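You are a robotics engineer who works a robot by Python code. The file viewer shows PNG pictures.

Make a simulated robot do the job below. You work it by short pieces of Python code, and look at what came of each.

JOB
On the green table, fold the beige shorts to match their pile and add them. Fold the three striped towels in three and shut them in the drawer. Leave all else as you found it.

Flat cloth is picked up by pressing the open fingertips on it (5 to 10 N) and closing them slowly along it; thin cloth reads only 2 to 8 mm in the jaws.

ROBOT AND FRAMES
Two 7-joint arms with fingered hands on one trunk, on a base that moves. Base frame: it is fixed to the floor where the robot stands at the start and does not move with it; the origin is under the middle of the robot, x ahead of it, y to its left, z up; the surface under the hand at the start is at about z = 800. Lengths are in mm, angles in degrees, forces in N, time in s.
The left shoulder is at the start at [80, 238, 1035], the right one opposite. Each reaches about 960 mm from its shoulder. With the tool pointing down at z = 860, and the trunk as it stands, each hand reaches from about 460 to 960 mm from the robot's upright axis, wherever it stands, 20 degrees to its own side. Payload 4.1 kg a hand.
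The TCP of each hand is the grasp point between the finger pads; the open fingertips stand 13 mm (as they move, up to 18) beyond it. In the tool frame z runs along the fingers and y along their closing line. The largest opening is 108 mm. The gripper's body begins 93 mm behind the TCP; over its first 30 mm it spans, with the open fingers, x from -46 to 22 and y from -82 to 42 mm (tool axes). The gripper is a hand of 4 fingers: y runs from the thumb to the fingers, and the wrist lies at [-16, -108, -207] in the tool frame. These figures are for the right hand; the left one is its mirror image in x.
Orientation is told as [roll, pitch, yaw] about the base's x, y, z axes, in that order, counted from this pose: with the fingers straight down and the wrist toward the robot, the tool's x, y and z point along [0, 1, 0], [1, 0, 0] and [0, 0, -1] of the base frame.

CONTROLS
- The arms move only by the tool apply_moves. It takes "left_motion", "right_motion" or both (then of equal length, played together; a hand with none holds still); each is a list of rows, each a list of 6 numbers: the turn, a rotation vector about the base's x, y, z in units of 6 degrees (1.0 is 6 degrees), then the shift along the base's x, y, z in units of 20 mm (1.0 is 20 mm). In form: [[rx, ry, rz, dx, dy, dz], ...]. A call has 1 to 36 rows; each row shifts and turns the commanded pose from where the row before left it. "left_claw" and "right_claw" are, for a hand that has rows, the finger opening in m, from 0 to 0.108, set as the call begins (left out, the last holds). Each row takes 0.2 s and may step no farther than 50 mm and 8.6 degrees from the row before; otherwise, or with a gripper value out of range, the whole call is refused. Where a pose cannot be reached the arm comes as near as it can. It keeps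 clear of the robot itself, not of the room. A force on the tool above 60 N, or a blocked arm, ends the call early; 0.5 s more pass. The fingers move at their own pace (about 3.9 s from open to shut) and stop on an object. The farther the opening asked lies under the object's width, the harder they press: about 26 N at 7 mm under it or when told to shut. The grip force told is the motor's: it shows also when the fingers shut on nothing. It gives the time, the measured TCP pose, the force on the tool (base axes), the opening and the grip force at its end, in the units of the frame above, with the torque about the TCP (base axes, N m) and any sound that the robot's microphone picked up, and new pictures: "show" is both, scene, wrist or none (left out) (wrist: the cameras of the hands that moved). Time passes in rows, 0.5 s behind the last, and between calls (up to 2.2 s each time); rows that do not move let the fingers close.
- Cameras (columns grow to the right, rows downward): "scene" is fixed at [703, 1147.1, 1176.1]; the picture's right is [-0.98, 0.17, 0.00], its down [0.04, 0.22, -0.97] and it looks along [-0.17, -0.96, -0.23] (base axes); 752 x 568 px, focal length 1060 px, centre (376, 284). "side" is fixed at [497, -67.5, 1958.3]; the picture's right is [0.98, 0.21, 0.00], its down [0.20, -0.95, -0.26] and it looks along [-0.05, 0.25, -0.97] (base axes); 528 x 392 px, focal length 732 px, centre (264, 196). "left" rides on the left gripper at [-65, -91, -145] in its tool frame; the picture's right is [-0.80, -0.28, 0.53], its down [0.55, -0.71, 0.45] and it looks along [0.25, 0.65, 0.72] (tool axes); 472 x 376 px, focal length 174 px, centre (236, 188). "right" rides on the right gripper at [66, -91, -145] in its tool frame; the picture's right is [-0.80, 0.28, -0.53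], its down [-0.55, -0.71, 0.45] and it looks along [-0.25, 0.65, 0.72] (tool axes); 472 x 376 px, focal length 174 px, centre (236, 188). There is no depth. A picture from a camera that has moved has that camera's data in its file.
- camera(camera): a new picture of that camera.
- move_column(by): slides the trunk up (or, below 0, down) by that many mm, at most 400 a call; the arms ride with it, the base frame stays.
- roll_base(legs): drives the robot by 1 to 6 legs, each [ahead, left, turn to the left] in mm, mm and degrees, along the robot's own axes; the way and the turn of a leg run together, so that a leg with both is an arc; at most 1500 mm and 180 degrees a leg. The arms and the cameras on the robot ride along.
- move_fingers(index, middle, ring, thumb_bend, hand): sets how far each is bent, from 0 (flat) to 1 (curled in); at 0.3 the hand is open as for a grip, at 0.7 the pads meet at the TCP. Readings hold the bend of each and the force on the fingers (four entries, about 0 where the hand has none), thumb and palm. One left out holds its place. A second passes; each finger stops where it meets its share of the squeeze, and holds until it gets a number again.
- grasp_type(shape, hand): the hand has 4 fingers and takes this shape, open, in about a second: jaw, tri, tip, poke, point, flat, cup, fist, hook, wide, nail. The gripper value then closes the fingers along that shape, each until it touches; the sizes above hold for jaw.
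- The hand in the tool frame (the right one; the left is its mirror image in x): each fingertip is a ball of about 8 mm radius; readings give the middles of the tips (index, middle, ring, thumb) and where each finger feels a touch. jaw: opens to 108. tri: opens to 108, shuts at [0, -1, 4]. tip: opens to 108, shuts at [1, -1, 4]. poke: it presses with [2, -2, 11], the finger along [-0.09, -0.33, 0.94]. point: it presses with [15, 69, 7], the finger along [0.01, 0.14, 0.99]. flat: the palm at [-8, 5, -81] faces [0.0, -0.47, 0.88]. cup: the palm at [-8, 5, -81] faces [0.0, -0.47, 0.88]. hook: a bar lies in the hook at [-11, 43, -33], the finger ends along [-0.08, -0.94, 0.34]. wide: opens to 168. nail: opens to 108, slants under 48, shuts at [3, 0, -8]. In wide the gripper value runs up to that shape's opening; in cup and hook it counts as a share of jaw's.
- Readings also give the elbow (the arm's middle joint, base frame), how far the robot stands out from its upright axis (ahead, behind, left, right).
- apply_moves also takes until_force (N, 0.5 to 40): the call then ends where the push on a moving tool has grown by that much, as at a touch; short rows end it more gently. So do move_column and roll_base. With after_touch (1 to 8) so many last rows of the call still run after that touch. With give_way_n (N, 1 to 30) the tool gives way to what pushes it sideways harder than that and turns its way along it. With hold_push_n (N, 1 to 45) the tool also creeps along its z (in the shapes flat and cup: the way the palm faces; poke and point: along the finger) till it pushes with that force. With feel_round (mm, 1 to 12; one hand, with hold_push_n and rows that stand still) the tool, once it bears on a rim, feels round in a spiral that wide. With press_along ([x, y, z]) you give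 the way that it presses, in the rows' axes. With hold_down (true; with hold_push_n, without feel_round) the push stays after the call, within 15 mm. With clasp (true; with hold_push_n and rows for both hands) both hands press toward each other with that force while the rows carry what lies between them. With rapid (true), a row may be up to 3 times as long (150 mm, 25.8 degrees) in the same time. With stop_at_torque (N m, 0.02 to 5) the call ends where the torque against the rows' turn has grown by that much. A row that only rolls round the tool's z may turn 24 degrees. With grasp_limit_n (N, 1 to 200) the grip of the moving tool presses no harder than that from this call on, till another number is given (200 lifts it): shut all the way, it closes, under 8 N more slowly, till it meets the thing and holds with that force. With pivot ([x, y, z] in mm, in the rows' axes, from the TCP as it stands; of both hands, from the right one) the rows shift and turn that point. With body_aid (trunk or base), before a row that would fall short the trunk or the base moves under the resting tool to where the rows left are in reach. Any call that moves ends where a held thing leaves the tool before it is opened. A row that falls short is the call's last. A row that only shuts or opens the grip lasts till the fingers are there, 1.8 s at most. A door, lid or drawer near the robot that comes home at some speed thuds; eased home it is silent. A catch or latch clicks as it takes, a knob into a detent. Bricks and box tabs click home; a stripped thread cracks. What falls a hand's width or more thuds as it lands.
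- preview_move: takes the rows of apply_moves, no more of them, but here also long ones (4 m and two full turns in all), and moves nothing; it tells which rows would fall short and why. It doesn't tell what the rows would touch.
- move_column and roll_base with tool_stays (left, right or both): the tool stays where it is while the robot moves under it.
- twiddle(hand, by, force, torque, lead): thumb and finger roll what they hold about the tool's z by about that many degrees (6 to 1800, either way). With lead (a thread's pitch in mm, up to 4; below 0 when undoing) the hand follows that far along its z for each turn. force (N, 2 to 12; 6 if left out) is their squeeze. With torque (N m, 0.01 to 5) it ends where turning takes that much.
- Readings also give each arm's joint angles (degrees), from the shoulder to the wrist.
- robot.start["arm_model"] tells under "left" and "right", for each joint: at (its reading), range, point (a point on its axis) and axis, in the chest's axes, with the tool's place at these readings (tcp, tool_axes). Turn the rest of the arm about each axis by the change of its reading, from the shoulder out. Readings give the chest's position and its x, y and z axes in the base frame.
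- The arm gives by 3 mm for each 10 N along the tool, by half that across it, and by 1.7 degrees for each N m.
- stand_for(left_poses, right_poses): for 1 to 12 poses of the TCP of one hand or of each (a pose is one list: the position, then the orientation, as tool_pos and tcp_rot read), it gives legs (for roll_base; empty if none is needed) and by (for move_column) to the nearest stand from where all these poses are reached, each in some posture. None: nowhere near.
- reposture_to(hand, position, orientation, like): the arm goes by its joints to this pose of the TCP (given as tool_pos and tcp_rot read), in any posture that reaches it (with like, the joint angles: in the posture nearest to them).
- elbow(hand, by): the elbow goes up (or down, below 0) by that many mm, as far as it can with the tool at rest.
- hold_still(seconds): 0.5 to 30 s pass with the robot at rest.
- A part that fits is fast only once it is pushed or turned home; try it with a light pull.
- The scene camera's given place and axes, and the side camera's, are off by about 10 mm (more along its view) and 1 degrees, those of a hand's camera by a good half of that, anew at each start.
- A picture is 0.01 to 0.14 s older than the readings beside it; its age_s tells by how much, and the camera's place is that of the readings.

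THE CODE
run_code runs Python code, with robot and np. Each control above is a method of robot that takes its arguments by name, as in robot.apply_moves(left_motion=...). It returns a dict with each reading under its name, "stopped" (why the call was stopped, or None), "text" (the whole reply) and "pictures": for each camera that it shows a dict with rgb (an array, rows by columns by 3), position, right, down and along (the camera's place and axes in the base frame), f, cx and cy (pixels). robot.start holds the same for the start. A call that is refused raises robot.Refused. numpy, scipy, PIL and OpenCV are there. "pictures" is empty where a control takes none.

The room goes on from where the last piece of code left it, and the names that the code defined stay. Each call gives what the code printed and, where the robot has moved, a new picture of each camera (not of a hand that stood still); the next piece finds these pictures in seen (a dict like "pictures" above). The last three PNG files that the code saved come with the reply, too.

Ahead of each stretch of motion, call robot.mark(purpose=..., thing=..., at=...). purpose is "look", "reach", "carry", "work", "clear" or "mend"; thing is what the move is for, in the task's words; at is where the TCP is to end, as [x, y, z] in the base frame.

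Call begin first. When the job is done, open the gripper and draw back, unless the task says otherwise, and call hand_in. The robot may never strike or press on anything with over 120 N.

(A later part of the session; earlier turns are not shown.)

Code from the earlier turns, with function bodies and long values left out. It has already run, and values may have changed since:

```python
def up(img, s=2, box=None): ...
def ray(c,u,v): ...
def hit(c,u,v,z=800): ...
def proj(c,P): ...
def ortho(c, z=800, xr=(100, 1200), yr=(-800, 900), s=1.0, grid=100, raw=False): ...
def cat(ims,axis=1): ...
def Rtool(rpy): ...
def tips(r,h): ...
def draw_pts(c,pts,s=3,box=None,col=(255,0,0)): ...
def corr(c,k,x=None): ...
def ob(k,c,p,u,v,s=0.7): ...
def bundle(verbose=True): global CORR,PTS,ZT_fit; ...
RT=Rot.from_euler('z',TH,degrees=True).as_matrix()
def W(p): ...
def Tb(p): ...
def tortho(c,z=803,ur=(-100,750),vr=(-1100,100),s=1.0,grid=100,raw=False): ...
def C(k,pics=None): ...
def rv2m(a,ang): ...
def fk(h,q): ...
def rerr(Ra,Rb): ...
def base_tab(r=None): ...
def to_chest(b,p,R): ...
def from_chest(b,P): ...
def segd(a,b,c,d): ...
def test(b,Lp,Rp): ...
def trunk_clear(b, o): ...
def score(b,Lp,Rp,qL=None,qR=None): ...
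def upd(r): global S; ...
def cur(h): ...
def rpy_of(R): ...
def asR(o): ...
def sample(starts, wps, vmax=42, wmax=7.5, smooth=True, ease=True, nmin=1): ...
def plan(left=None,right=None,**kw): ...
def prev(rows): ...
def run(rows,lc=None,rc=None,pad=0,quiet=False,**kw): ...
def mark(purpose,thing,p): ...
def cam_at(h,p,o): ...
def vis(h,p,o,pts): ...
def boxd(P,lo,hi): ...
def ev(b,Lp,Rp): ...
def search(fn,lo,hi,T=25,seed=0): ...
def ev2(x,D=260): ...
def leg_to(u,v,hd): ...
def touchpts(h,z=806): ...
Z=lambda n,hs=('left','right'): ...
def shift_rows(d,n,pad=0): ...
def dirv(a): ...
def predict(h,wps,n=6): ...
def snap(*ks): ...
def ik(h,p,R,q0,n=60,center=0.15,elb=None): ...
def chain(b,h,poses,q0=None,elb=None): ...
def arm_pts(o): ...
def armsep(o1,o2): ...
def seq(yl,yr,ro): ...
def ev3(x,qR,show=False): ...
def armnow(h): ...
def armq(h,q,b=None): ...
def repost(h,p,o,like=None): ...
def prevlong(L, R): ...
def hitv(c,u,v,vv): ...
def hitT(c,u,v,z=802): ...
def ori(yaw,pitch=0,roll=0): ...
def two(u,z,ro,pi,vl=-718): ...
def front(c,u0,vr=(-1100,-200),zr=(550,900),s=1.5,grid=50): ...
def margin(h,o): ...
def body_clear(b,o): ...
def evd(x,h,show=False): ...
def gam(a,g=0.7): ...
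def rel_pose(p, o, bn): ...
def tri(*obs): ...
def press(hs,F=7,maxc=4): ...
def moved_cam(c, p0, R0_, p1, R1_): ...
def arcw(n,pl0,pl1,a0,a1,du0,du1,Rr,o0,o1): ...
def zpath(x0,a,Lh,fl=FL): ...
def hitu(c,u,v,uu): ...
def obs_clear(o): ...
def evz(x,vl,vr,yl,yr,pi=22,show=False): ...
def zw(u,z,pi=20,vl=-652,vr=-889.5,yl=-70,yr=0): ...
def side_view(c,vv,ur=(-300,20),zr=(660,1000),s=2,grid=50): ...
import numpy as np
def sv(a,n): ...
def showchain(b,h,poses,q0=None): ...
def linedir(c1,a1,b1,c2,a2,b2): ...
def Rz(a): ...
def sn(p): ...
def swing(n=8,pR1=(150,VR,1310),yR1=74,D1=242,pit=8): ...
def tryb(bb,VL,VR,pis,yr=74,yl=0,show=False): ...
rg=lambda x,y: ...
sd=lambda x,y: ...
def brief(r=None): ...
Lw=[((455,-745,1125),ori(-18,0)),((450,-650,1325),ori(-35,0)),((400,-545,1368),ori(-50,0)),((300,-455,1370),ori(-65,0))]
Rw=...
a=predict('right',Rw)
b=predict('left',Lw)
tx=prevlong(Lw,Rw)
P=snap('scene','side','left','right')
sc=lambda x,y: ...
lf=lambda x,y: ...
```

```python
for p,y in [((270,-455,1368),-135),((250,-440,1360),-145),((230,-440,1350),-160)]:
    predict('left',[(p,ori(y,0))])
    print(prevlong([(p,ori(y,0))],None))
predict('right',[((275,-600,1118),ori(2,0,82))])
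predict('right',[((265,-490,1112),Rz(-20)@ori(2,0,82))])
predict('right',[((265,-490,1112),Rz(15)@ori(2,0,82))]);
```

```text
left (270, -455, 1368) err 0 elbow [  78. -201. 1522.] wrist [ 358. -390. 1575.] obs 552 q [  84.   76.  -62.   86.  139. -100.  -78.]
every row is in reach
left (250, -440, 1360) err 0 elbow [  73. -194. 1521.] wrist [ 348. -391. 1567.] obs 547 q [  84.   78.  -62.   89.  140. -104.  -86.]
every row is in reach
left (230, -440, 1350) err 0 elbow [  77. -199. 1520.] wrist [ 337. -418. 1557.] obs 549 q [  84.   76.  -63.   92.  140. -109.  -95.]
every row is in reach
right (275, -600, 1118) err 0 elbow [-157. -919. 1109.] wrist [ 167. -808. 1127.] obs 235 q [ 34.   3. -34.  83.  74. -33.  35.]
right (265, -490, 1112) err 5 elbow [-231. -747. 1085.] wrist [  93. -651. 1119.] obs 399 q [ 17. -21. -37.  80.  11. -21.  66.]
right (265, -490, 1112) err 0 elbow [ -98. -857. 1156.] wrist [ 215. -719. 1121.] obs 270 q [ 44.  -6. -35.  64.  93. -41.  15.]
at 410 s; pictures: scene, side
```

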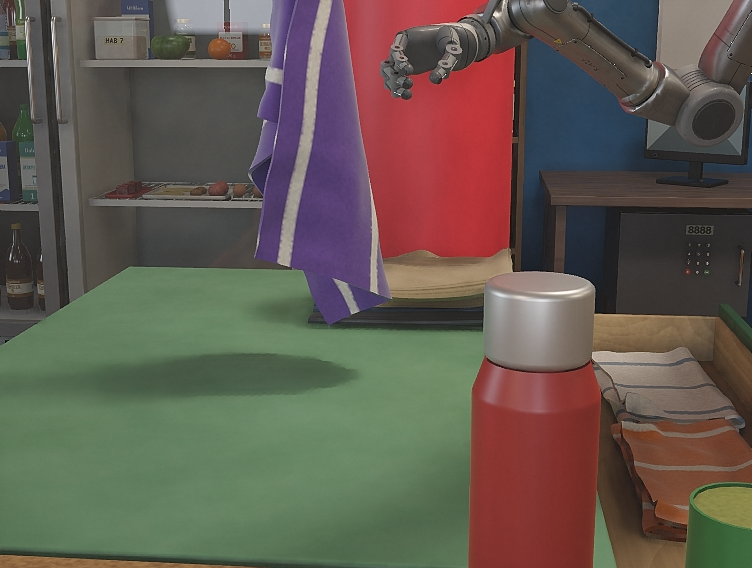

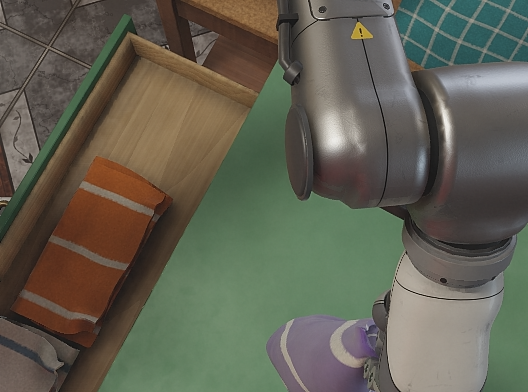

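```python
P0=P; pL0,RL0=cur('left')
Lw=[((268,-505,1366),ori(-138,0))]; Rw=[((296,-640,1116),ori(2,0,82))]
a=predict('right',Rw); b=predict('left',Lw); print([round(armsep(x,y)) for x,y in zip(a,b)])
tx=prevlong(Lw,Rw); print(tx)
if 'short' not in tx:
    mark('reach','purple striped towel',Rw[-1][0])
    r=run(plan(left=Lw,right=Rw,vmax=18,wmax=4.2),pad=3)
```

```text
right (296, -640, 1116) err 0 elbow [-144. -936. 1122.] wrist [ 188. -848. 1125.] obs 194 q [ 36.   5. -30.  79.  83. -36.  28.]
left (268, -505, 1366) err 0 elbow [  98. -230. 1518.] wrist [ 359. -445. 1573.] obs 564 q [ 85.  71. -61.  86. 138. -99. -76.]
[446]
every row is in reach
t=416.3 stop=None
 left: p=[268.4, -505.5, 1366.5] rot=[0.2, -0.2, -153.2] F=[1.6, 0.4, 0.7] w=0.0 gf=26.1 elb=[94.0, -226.0, 1525.0] q=[87, 72, -63, 88, 139, -98, -76]
 right: p=[295.7, -640.9, 1115.5] rot=[82.1, -2.0, -14.7] F=[-0.7, -2.5, 1.8] w=19.0 gf=0.1 elb=[-140.0, -967.0, 1133.0] q=[38, 10, -38, 81, 87, -30, 30]
 base [-382.9, -616.8, -17.8, 1415.5]
at 416 s; pictures: scene, right, left, side
```

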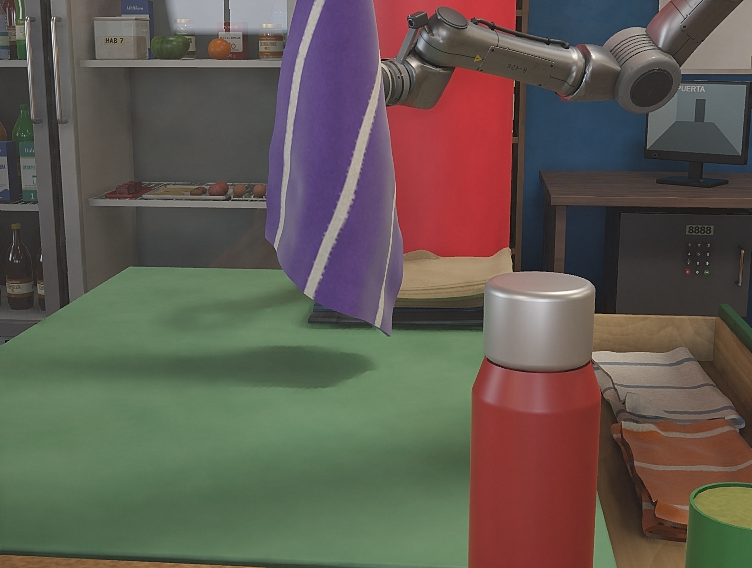

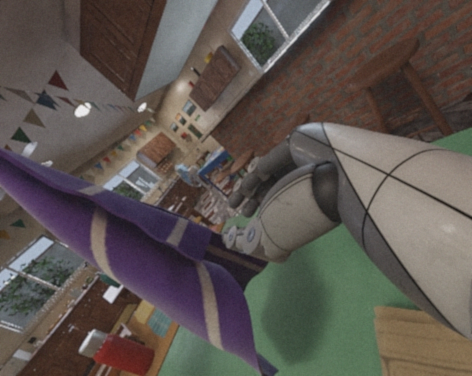

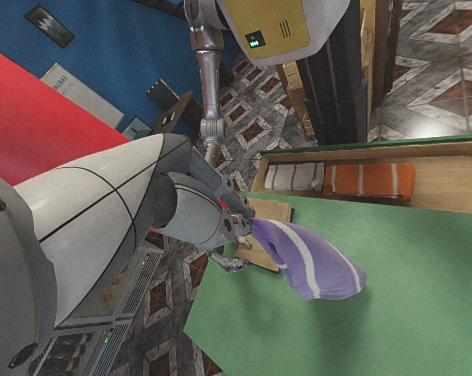

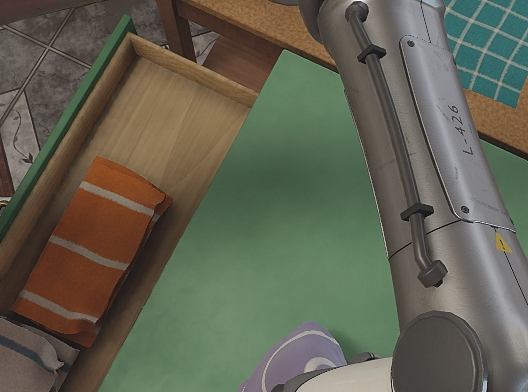

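```python
P=snap('scene','side','left','right')
sv(up(gam(P['scene']['rgb'],0.7),3.5,(220,0,440,340)),'a.png')
sv(up(gam(P['right']['rgb'],0.55),5,(0,100,270,340)),'b.png')
sv(up(gam(P['left']['rgb'],0.7),7,(230,190,390,320)),'c.png')
```

```text
at 418 s; pictures: a.png, b.png, c.png
```

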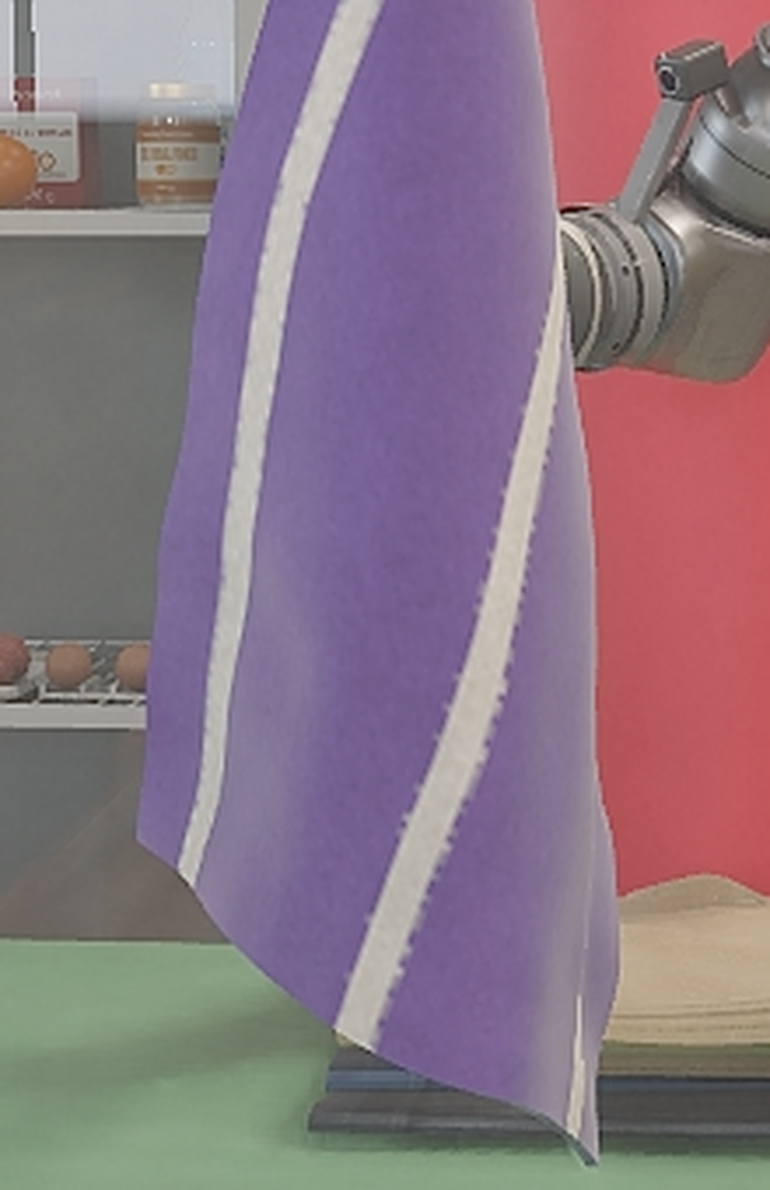

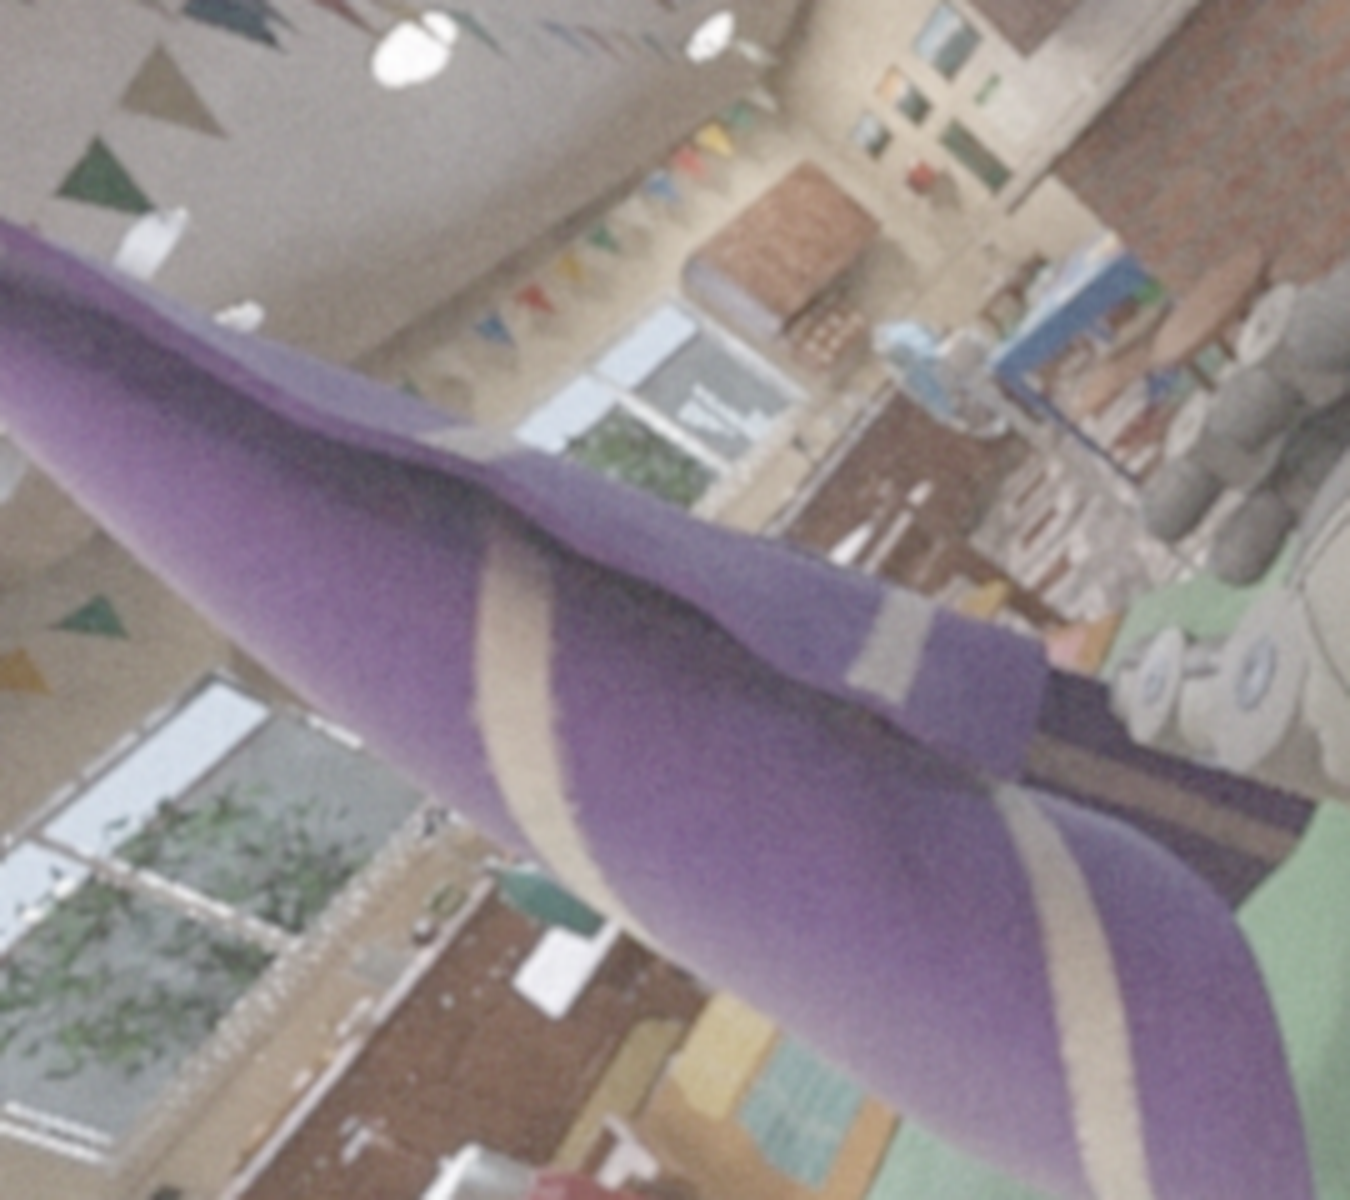

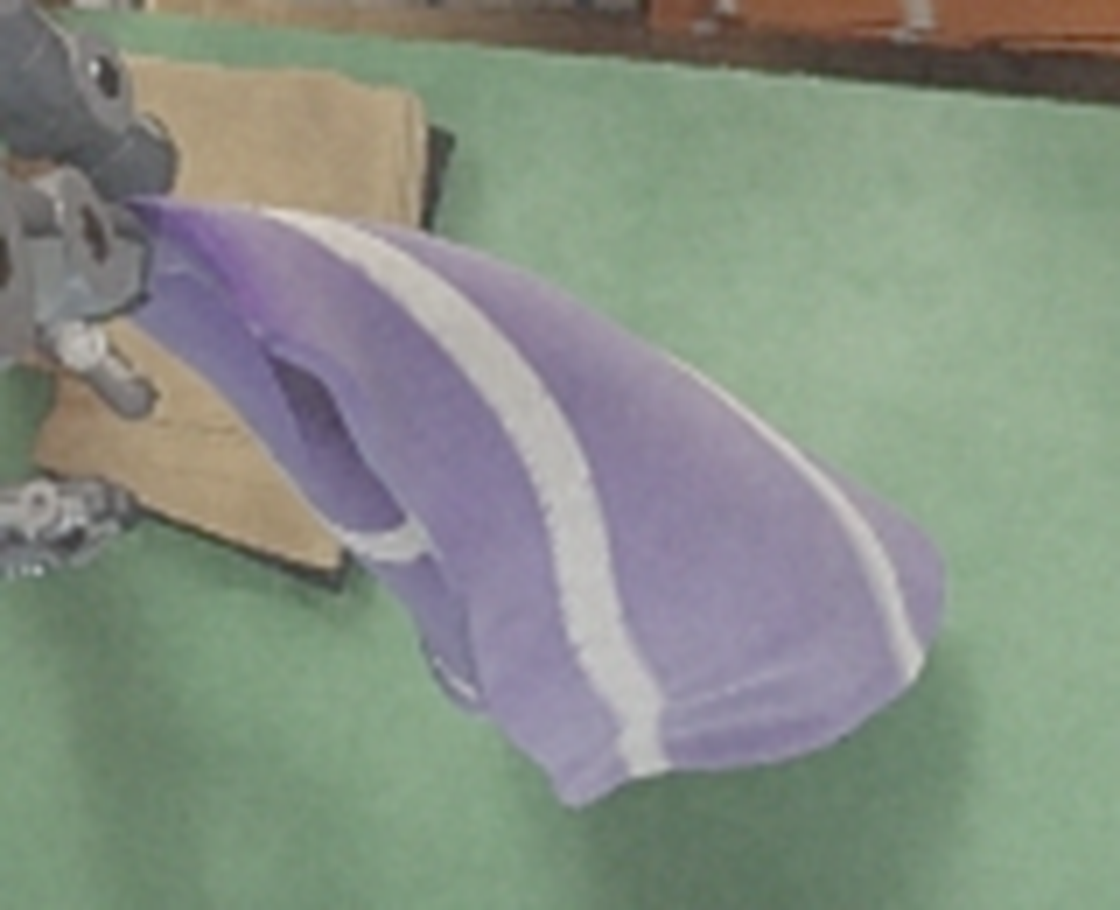

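```python
pL1,RL1=cur('left')
rg=lambda x,y:(P['right'],x/5,100+y/5); lf=lambda x,y:(P['left'],230+x/7,190+y/7)
m0s=moved_cam(P0['scene'],pL0,RL0,pL1,RL1); m0r=moved_cam(P0['right'],pL0,RL0,pL1,RL1)
print('stripe end',tri(rg(875,695),lf(322,518)))
print('stripe end w/ scene',tri(rg(875,695),(m0s,220+155/3.5,255/3.5)), tri(rg(875,695),(m0r,30+680/5,40+545/5)))
print('stripe at silhouette',tri(rg(910,598),lf(385,548)))
print('corner/scene',tri(rg(1012,782),(m0s,220+130/3.5,408/3.5)))
print('bottom silhouette',tri(rg(1046,655),(m0s,220+160/3.5,415/3.5)))
print('mid stripe end',tri(rg(450,455),(m0r,30+540/5,40+440/5)))
print('long corner',tri(rg(1312,805),lf(578,808),(P['scene'],220+137/3.5,840/3.5)))
print('bottom tip',tri((P['scene'],220+597/3.5,1165/3.5),(P['right'],277,371)))
print('cams',Tb(P['right']['position']).round(),Tb(P['left']['position']).round())
for nm,px in dict(corner=(1012,782),stripe=(875,695),sil=(1046,655),sil2=(910,598),body3=(1005,795),bodynear=(700,985)).items():
    print(nm,[hitv(P['right'],px[0]/5,100+px[1]/5,vv).round() for vv in(-570,-555,-540,-525,-510)])
sv(up(gam(P['right']['rgb'],0.5),14,(140,190,230,280)),'a.png')
```

```text
stripe end (array([ 285.9, -547.1, 1136.7]), [9.6, 9.6])
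stripe end w/ scene (array([ 276.6, -546. , 1134.7]), [1.3, 1.3]) (array([ 276.2, -555. , 1158.1]), [19.6, 19.6])
stripe at silhouette (array([ 302.1, -532.2, 1138.3]), [5.8, 5.8])
corner/scene (array([ 276.5, -554. , 1090.2]), [4.8, 4.8])
bottom silhouette (array([ 324.8, -520.3, 1087.8]), [0.1, 0.1])
mid stripe end (array([ 274. , -532.6, 1240.6]), [1.9, 1.9])
long corner (array([ 356.3, -504.3,  944.9]), [7.4, 5.6, 2.1])
bottom tip (array([ 202.3, -489.4,  840.8]), [0.1, 0.1])
cams [ 203. -768. 1193.] [ 292. -399. 1510.]
corner [array([ 269., -570., 1102.]), array([ 274., -555., 1096.]), array([ 279., -540., 1089.]), array([ 284., -525., 1082.]), array([ 289., -510., 1075.])]
stripe [array([ 268., -570., 1142.]), array([ 273., -555., 1138.]), array([ 278., -540., 1134.]), array([ 283., -525., 1131.]), array([ 288., -510., 1127.])]
sil [array([ 300., -570., 1109.]), array([ 308., -555., 1103.]), array([ 315., -540., 1096.]), array([ 322., -525., 1090.]), array([ 330., -510., 1084.])]
sil2 [array([ 292., -570., 1147.]), array([ 298., -555., 1144.]), array([ 305., -540., 1140.]), array([ 312., -525., 1137.]), array([ 318., -510., 1134.])]
body3 [array([ 265., -570., 1103.]), array([ 270., -555., 1096.]), array([ 275., -540., 1089.]), array([ 280., -525., 1082.]), array([ 284., -510., 1075.])]
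bodynear [array([ 209., -570., 1141.]), array([ 210., -555., 1138.]), array([ 210., -540., 1134.]), array([ 211., -525., 1130.]), array([ 211., -510., 1126.])]
at 418 s; pictures: a.png
```

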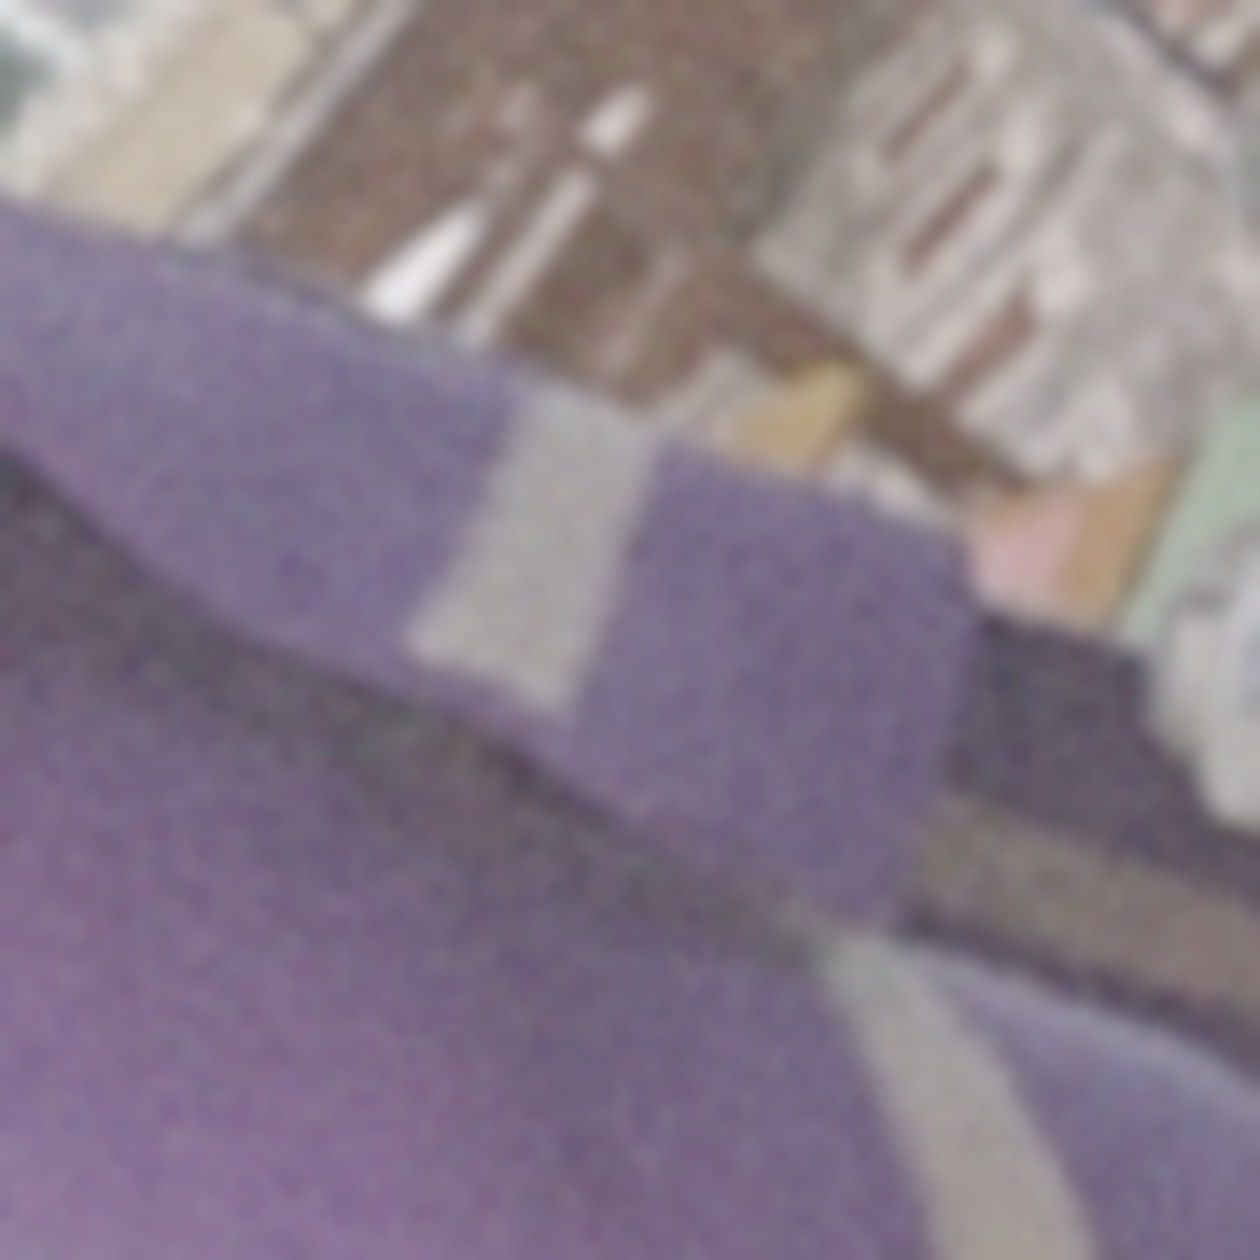

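```python
P1=P
Lw=[((262,-505,1366),ori(-91,0))]
tx=prevlong(Lw,None); print(tx)
if 'short' not in tx:
    mark('mend','purple striped towel',Lw[-1][0])
    r=run(plan(left=Lw,vmax=18,wmax=3.2),pad=3)
```

```text
every row is in reach
t=422.2 stop=None
 left: p=[262.3, -504.3, 1366.9] rot=[0.0, 0.1, -106.6] F=[-1.3, -0.7, -0.5] w=0.0 gf=26.9 elb=[31.0, -158.0, 1548.0] q=[89, 87, -70, 108, 129, -66, -34]
 right: p=[295.6, -640.9, 1115.6] rot=[82.1, -2.0, -14.7] F=[-0.3, -2.8, 2.0] w=19.0 gf=0.0 elb=[-140.0, -967.0, 1134.0] q=[38, 10, -37, 81, 87, -30, 30]
 base [-382.9, -616.8, -17.8, 1416.2]
at 422 s; pictures: scene, left, side
```

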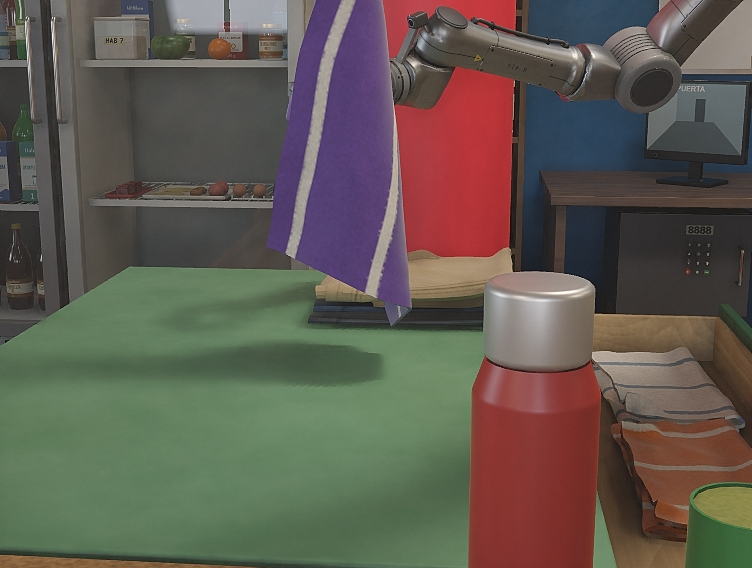

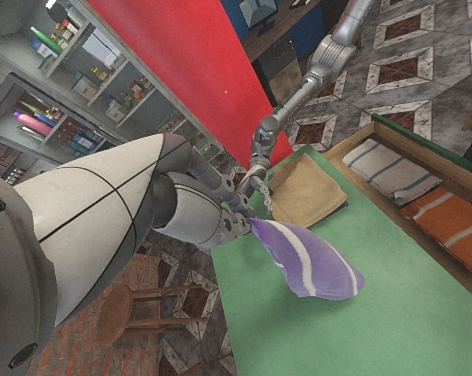

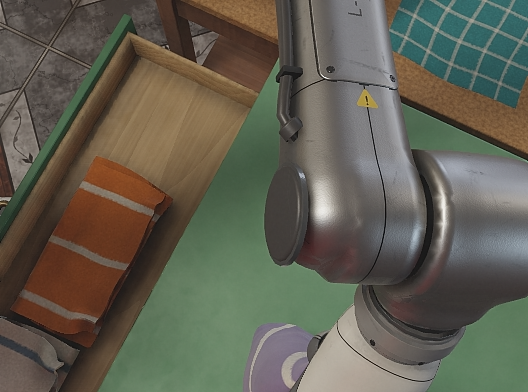

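```python
P=snap('scene','side','left','right')
sv(up(gam(P['scene']['rgb'],0.7),3.5,(220,0,440,340)),'a.png')
sv(up(gam(P['right']['rgb'],0.55),5,(0,100,270,340)),'b.png')
sv(up(gam(P['right']['rgb'],0.5),14,(150,180,240,270)),'c.png')
```

```text
at 422 s; pictures: a.png, b.png, c.png
```

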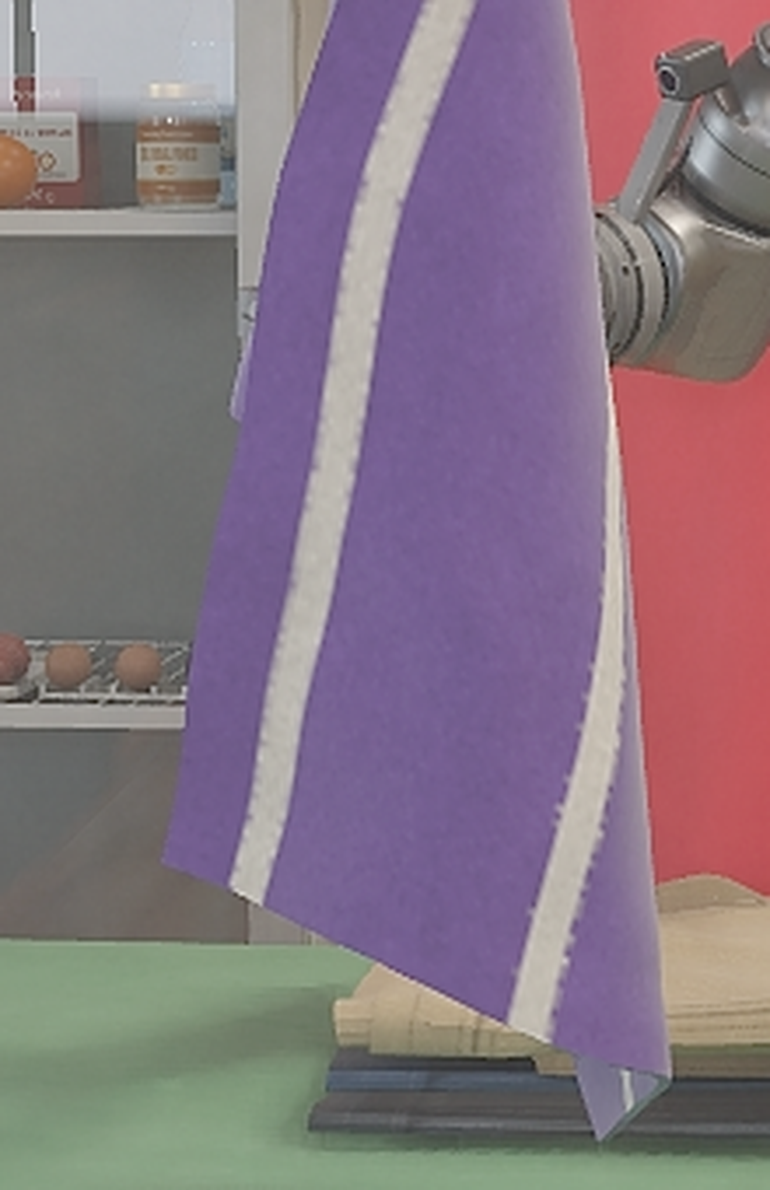

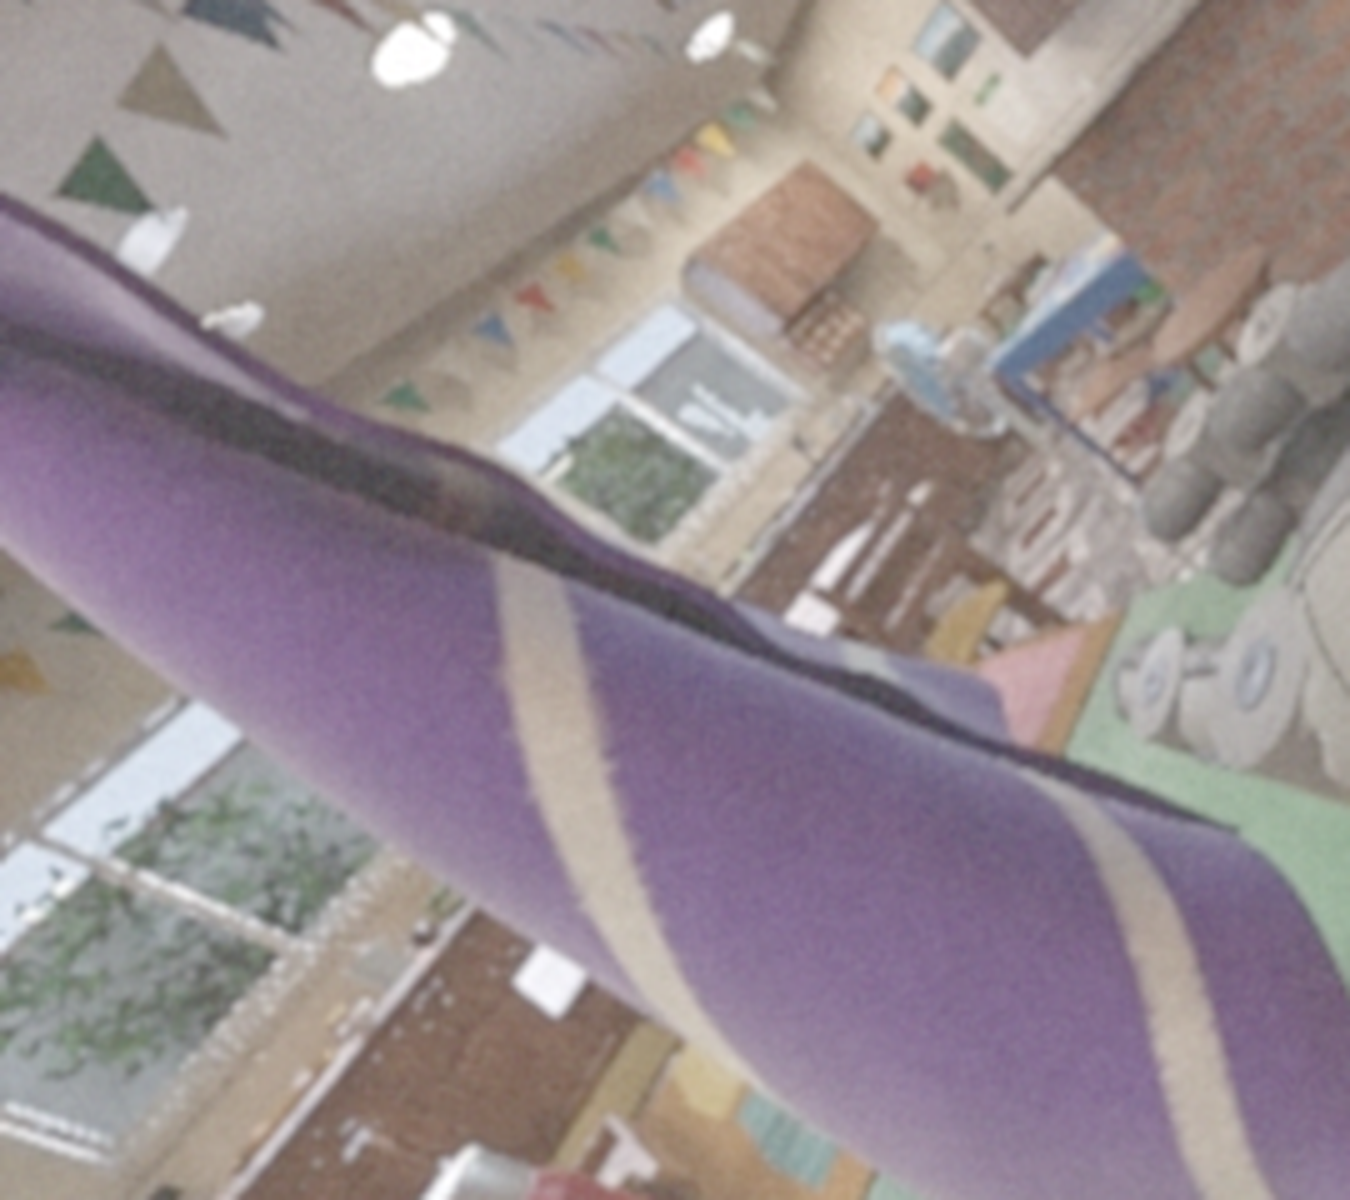

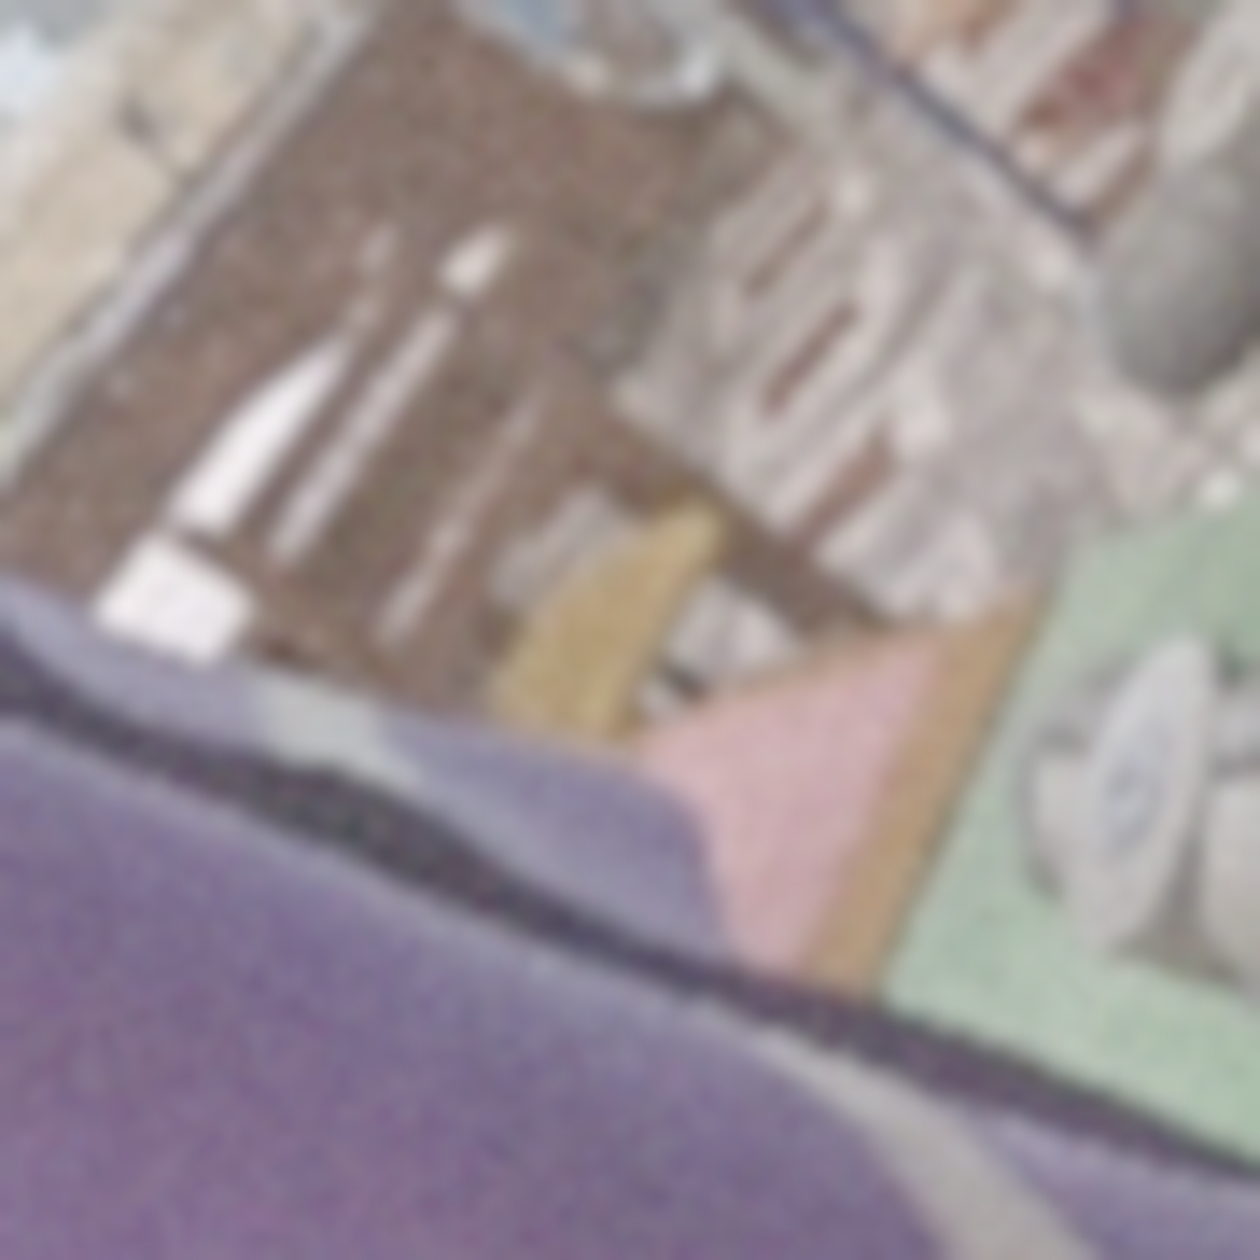

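```python
pL2,RL2=cur('left'); P2=P
m1r=moved_cam(P1['right'],pL1,RL1,pL2,RL2)
e1=np.array([(0,245),(100,295),(230,375),(330,435),(450,465),(530,515),(620,565),(700,605),(780,660),(865,705),(940,745),(1012,782)],float)
e2=np.array([(0,205),(100,260),(200,335),(300,405),(400,440),(480,470),(560,530),(640,572),(720,608),(780,645),(860,680),(930,722),(1005,750)],float)
sil=np.array([(0,350),(130,395),(300,470),(450,535),(560,578),(700,632),(860,695),(1010,765),(1100,800)],float)
def dens(e,n=200):
    t=np.r_[0,np.cumsum(np.linalg.norm(np.diff(e,axis=0),axis=1))]; tt=np.linspace(0,t[-1],n); return np.stack([np.interp(tt,t,e[:,0]),np.interp(tt,t,e[:,1])],1)
cam=Tb(P2['right']['position']); E3=[]
def rdir(c,x,y): return RT.T@ray(c,x/5,100+y/5)
for x,y in e2:
    best=min(((tri((P2['right'],x/5,100+y/5),(m1r,a/5,100+b/5))) for a,b in dens(e1,120)),key=lambda t:t[1][0])
    p=best[0]; E3.append(p)
    d=p-cam; rng=np.hypot(*d[:2]); az=np.degrees(np.arctan2(d[1],d[0])); el=d[2]/rng
    ds=np.array([rdir(P2['right'],a,b) for a,b in dens(sil)]); els=ds[:,2]/np.hypot(ds[:,0],ds[:,1]); k=np.argmin(abs(els-el)); azs=np.degrees(np.arctan2(ds[k,1],ds[k,0]))
    print(p,'res',best[1][0],'bearing',round(az,1),'gap',round(np.radians(azs-az)*rng,1))
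E3=np.array(E3)
print('flap bulge',hitv(P2['right'],150+680/14,180+790/14,-490).round(),hitv(P2['scene'],220+232/3.5,418/3.5,-490).round(),tri((P2['right'],150+690/14,180+800/14),(P2['scene'],220+232/3.5,418/3.5)))
```

```text
[ 271.4 -518.5 1326.8] res 3.6 bearing 74.6 gap 20.6
[ 273.4 -518.5 1314.3] res 0.1 bearing 74.2 gap 22.6
[ 272.4 -515.2 1295. ] res 0.2 bearing 74.6 gap 16.7
[ 271.5 -513.5 1273.2] res 0.1 bearing 74.9 gap 12.2
[ 276.  -515.3 1255.4] res 0.3 bearing 73.9 gap 14.5
[ 280.5 -513.3 1239.5] res 0.3 bearing 73.0 gap 16.0
[ 279.5 -510.6 1217.9] res 0.0 bearing 73.4 gap 10.6
[ 281.4 -510.8 1197. ] res 0.3 bearing 73.0 gap 8.5
[ 284.1 -512.7 1176.4] res 0.3 bearing 72.3 gap 7.6
[ 284.1 -513.8 1157.7] res 0.0 bearing 72.3 gap 4.3
[ 287.5 -515.7 1133.7] res 0.4 bearing 71.5 gap 3.7
[ 288.8 -514.4 1109.3] res 0.1 bearing 71.3 gap 1.3
[ 292.7 -517.7 1086.7] res 1.4 bearing 70.3 gap 3.2
flap bulge [ 320. -490. 1088.] [ 321. -490. 1086.] (array([ 320.6, -487.9, 1086.1]), [0.3, 0.3])
at 422 s; pictures: none, as the robot has not moved
```

```python
sv_=np.array([np.cos(np.radians(72)),np.sin(np.radians(72)),0]); nv=np.array([sv_[1],-sv_[0],0])
oR=Rz(-18)@ori(2,0,82)
Ee=np.array([279.5,-513.6,1243])
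Rw=[(Ee-75*sv_+14*nv+[0,0,-30],Rz(-14)@ori(2,0,82)),(Ee-35*sv_+8*nv,oR),(Ee+20*sv_+8*nv,oR)]
down=[(np.array([284,-513,1176.])+21*sv_+9*nv,oR),(np.array([289,-515,1107.])+20*sv_+10*nv,oR)]
a=predict('right',Rw+down); b=armnow('left'); print([round(armsep(x,b)) for x in a])
tx=prevlong(None,Rw+down); print(tx)
if 'short' not in tx:
    mark('reach','purple striped towel',down[-1][0])
    r1=plan(right=Rw[:2],vmax=26,wmax=5)
    r2=sample({'right':(Rw[1][0],Rw[1][1])},{'right':Rw[2:]},vmax=10)
    r=run({'right':np.vstack([r1['right'],r2['right']])},rc=15)
    P=snap('scene','side','left','right')
    sv(up(gam(P['right']['rgb'],0.55),4,(0,60,330,376)),'a.png')
    sv(up(gam(P['left']['rgb'],0.6),7,(200,160,380,320)),'b.png')
```

```text
right [ 269.6 -589.3 1213. ] err 0 elbow [-182. -868. 1090.] wrist [ 115. -765. 1222.] obs 283 q [ 28.  -4. -35.  98.  27. -36.  75.]
right [ 276.3 -549.4 1243. ] err 0 elbow [-171. -828. 1099.] wrist [ 110. -714. 1252.] obs 334 q [ 30. -10. -38.  96.  12. -38.  85.]
right [ 293.3 -497.1 1243. ] err 0 elbow [-148. -807. 1118.] wrist [ 127. -661. 1252.] obs 359 q [ 34. -13. -42.  87.   4. -33.  94.]
right [ 299.  -495.8 1176. ] err 0 elbow [-159. -814. 1109.] wrist [ 132. -660. 1185.] obs 359 q [ 32. -12. -45.  78.   1. -21.  98.]
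right [ 304.7 -499.1 1107. ] err 0 elbow [-168. -807. 1104.] wrist [ 138. -663. 1116.] obs 366 q [ 30. -13. -45.  67.  -0. -10.  97.]
[353, 302, 269, 327, 391]
every row is in reach
t=425.8 stop=None
 left: p=[262.4, -504.1, 1366.7] rot=[0.0, 0.1, -106.1] F=[0.8, 0.0, 1.0] w=0.0 gf=25.6 elb=[31.0, -158.0, 1548.0] q=[89, 87, -70, 108, 129, -66, -34]
 right: p=[293.3, -497.0, 1242.9] rot=[81.9, -1.7, -32.8] F=[0.1, -3.0, 1.2] w=14.0 gf=0.1 elb=[-135.0, -839.0, 1123.0] q=[37, -8, -47, 88, 0, -32, 106]
 base [-382.9, -616.8, -17.8, 1416.1]
at 427 s; pictures: scene, right, side, a.png, b.png
```

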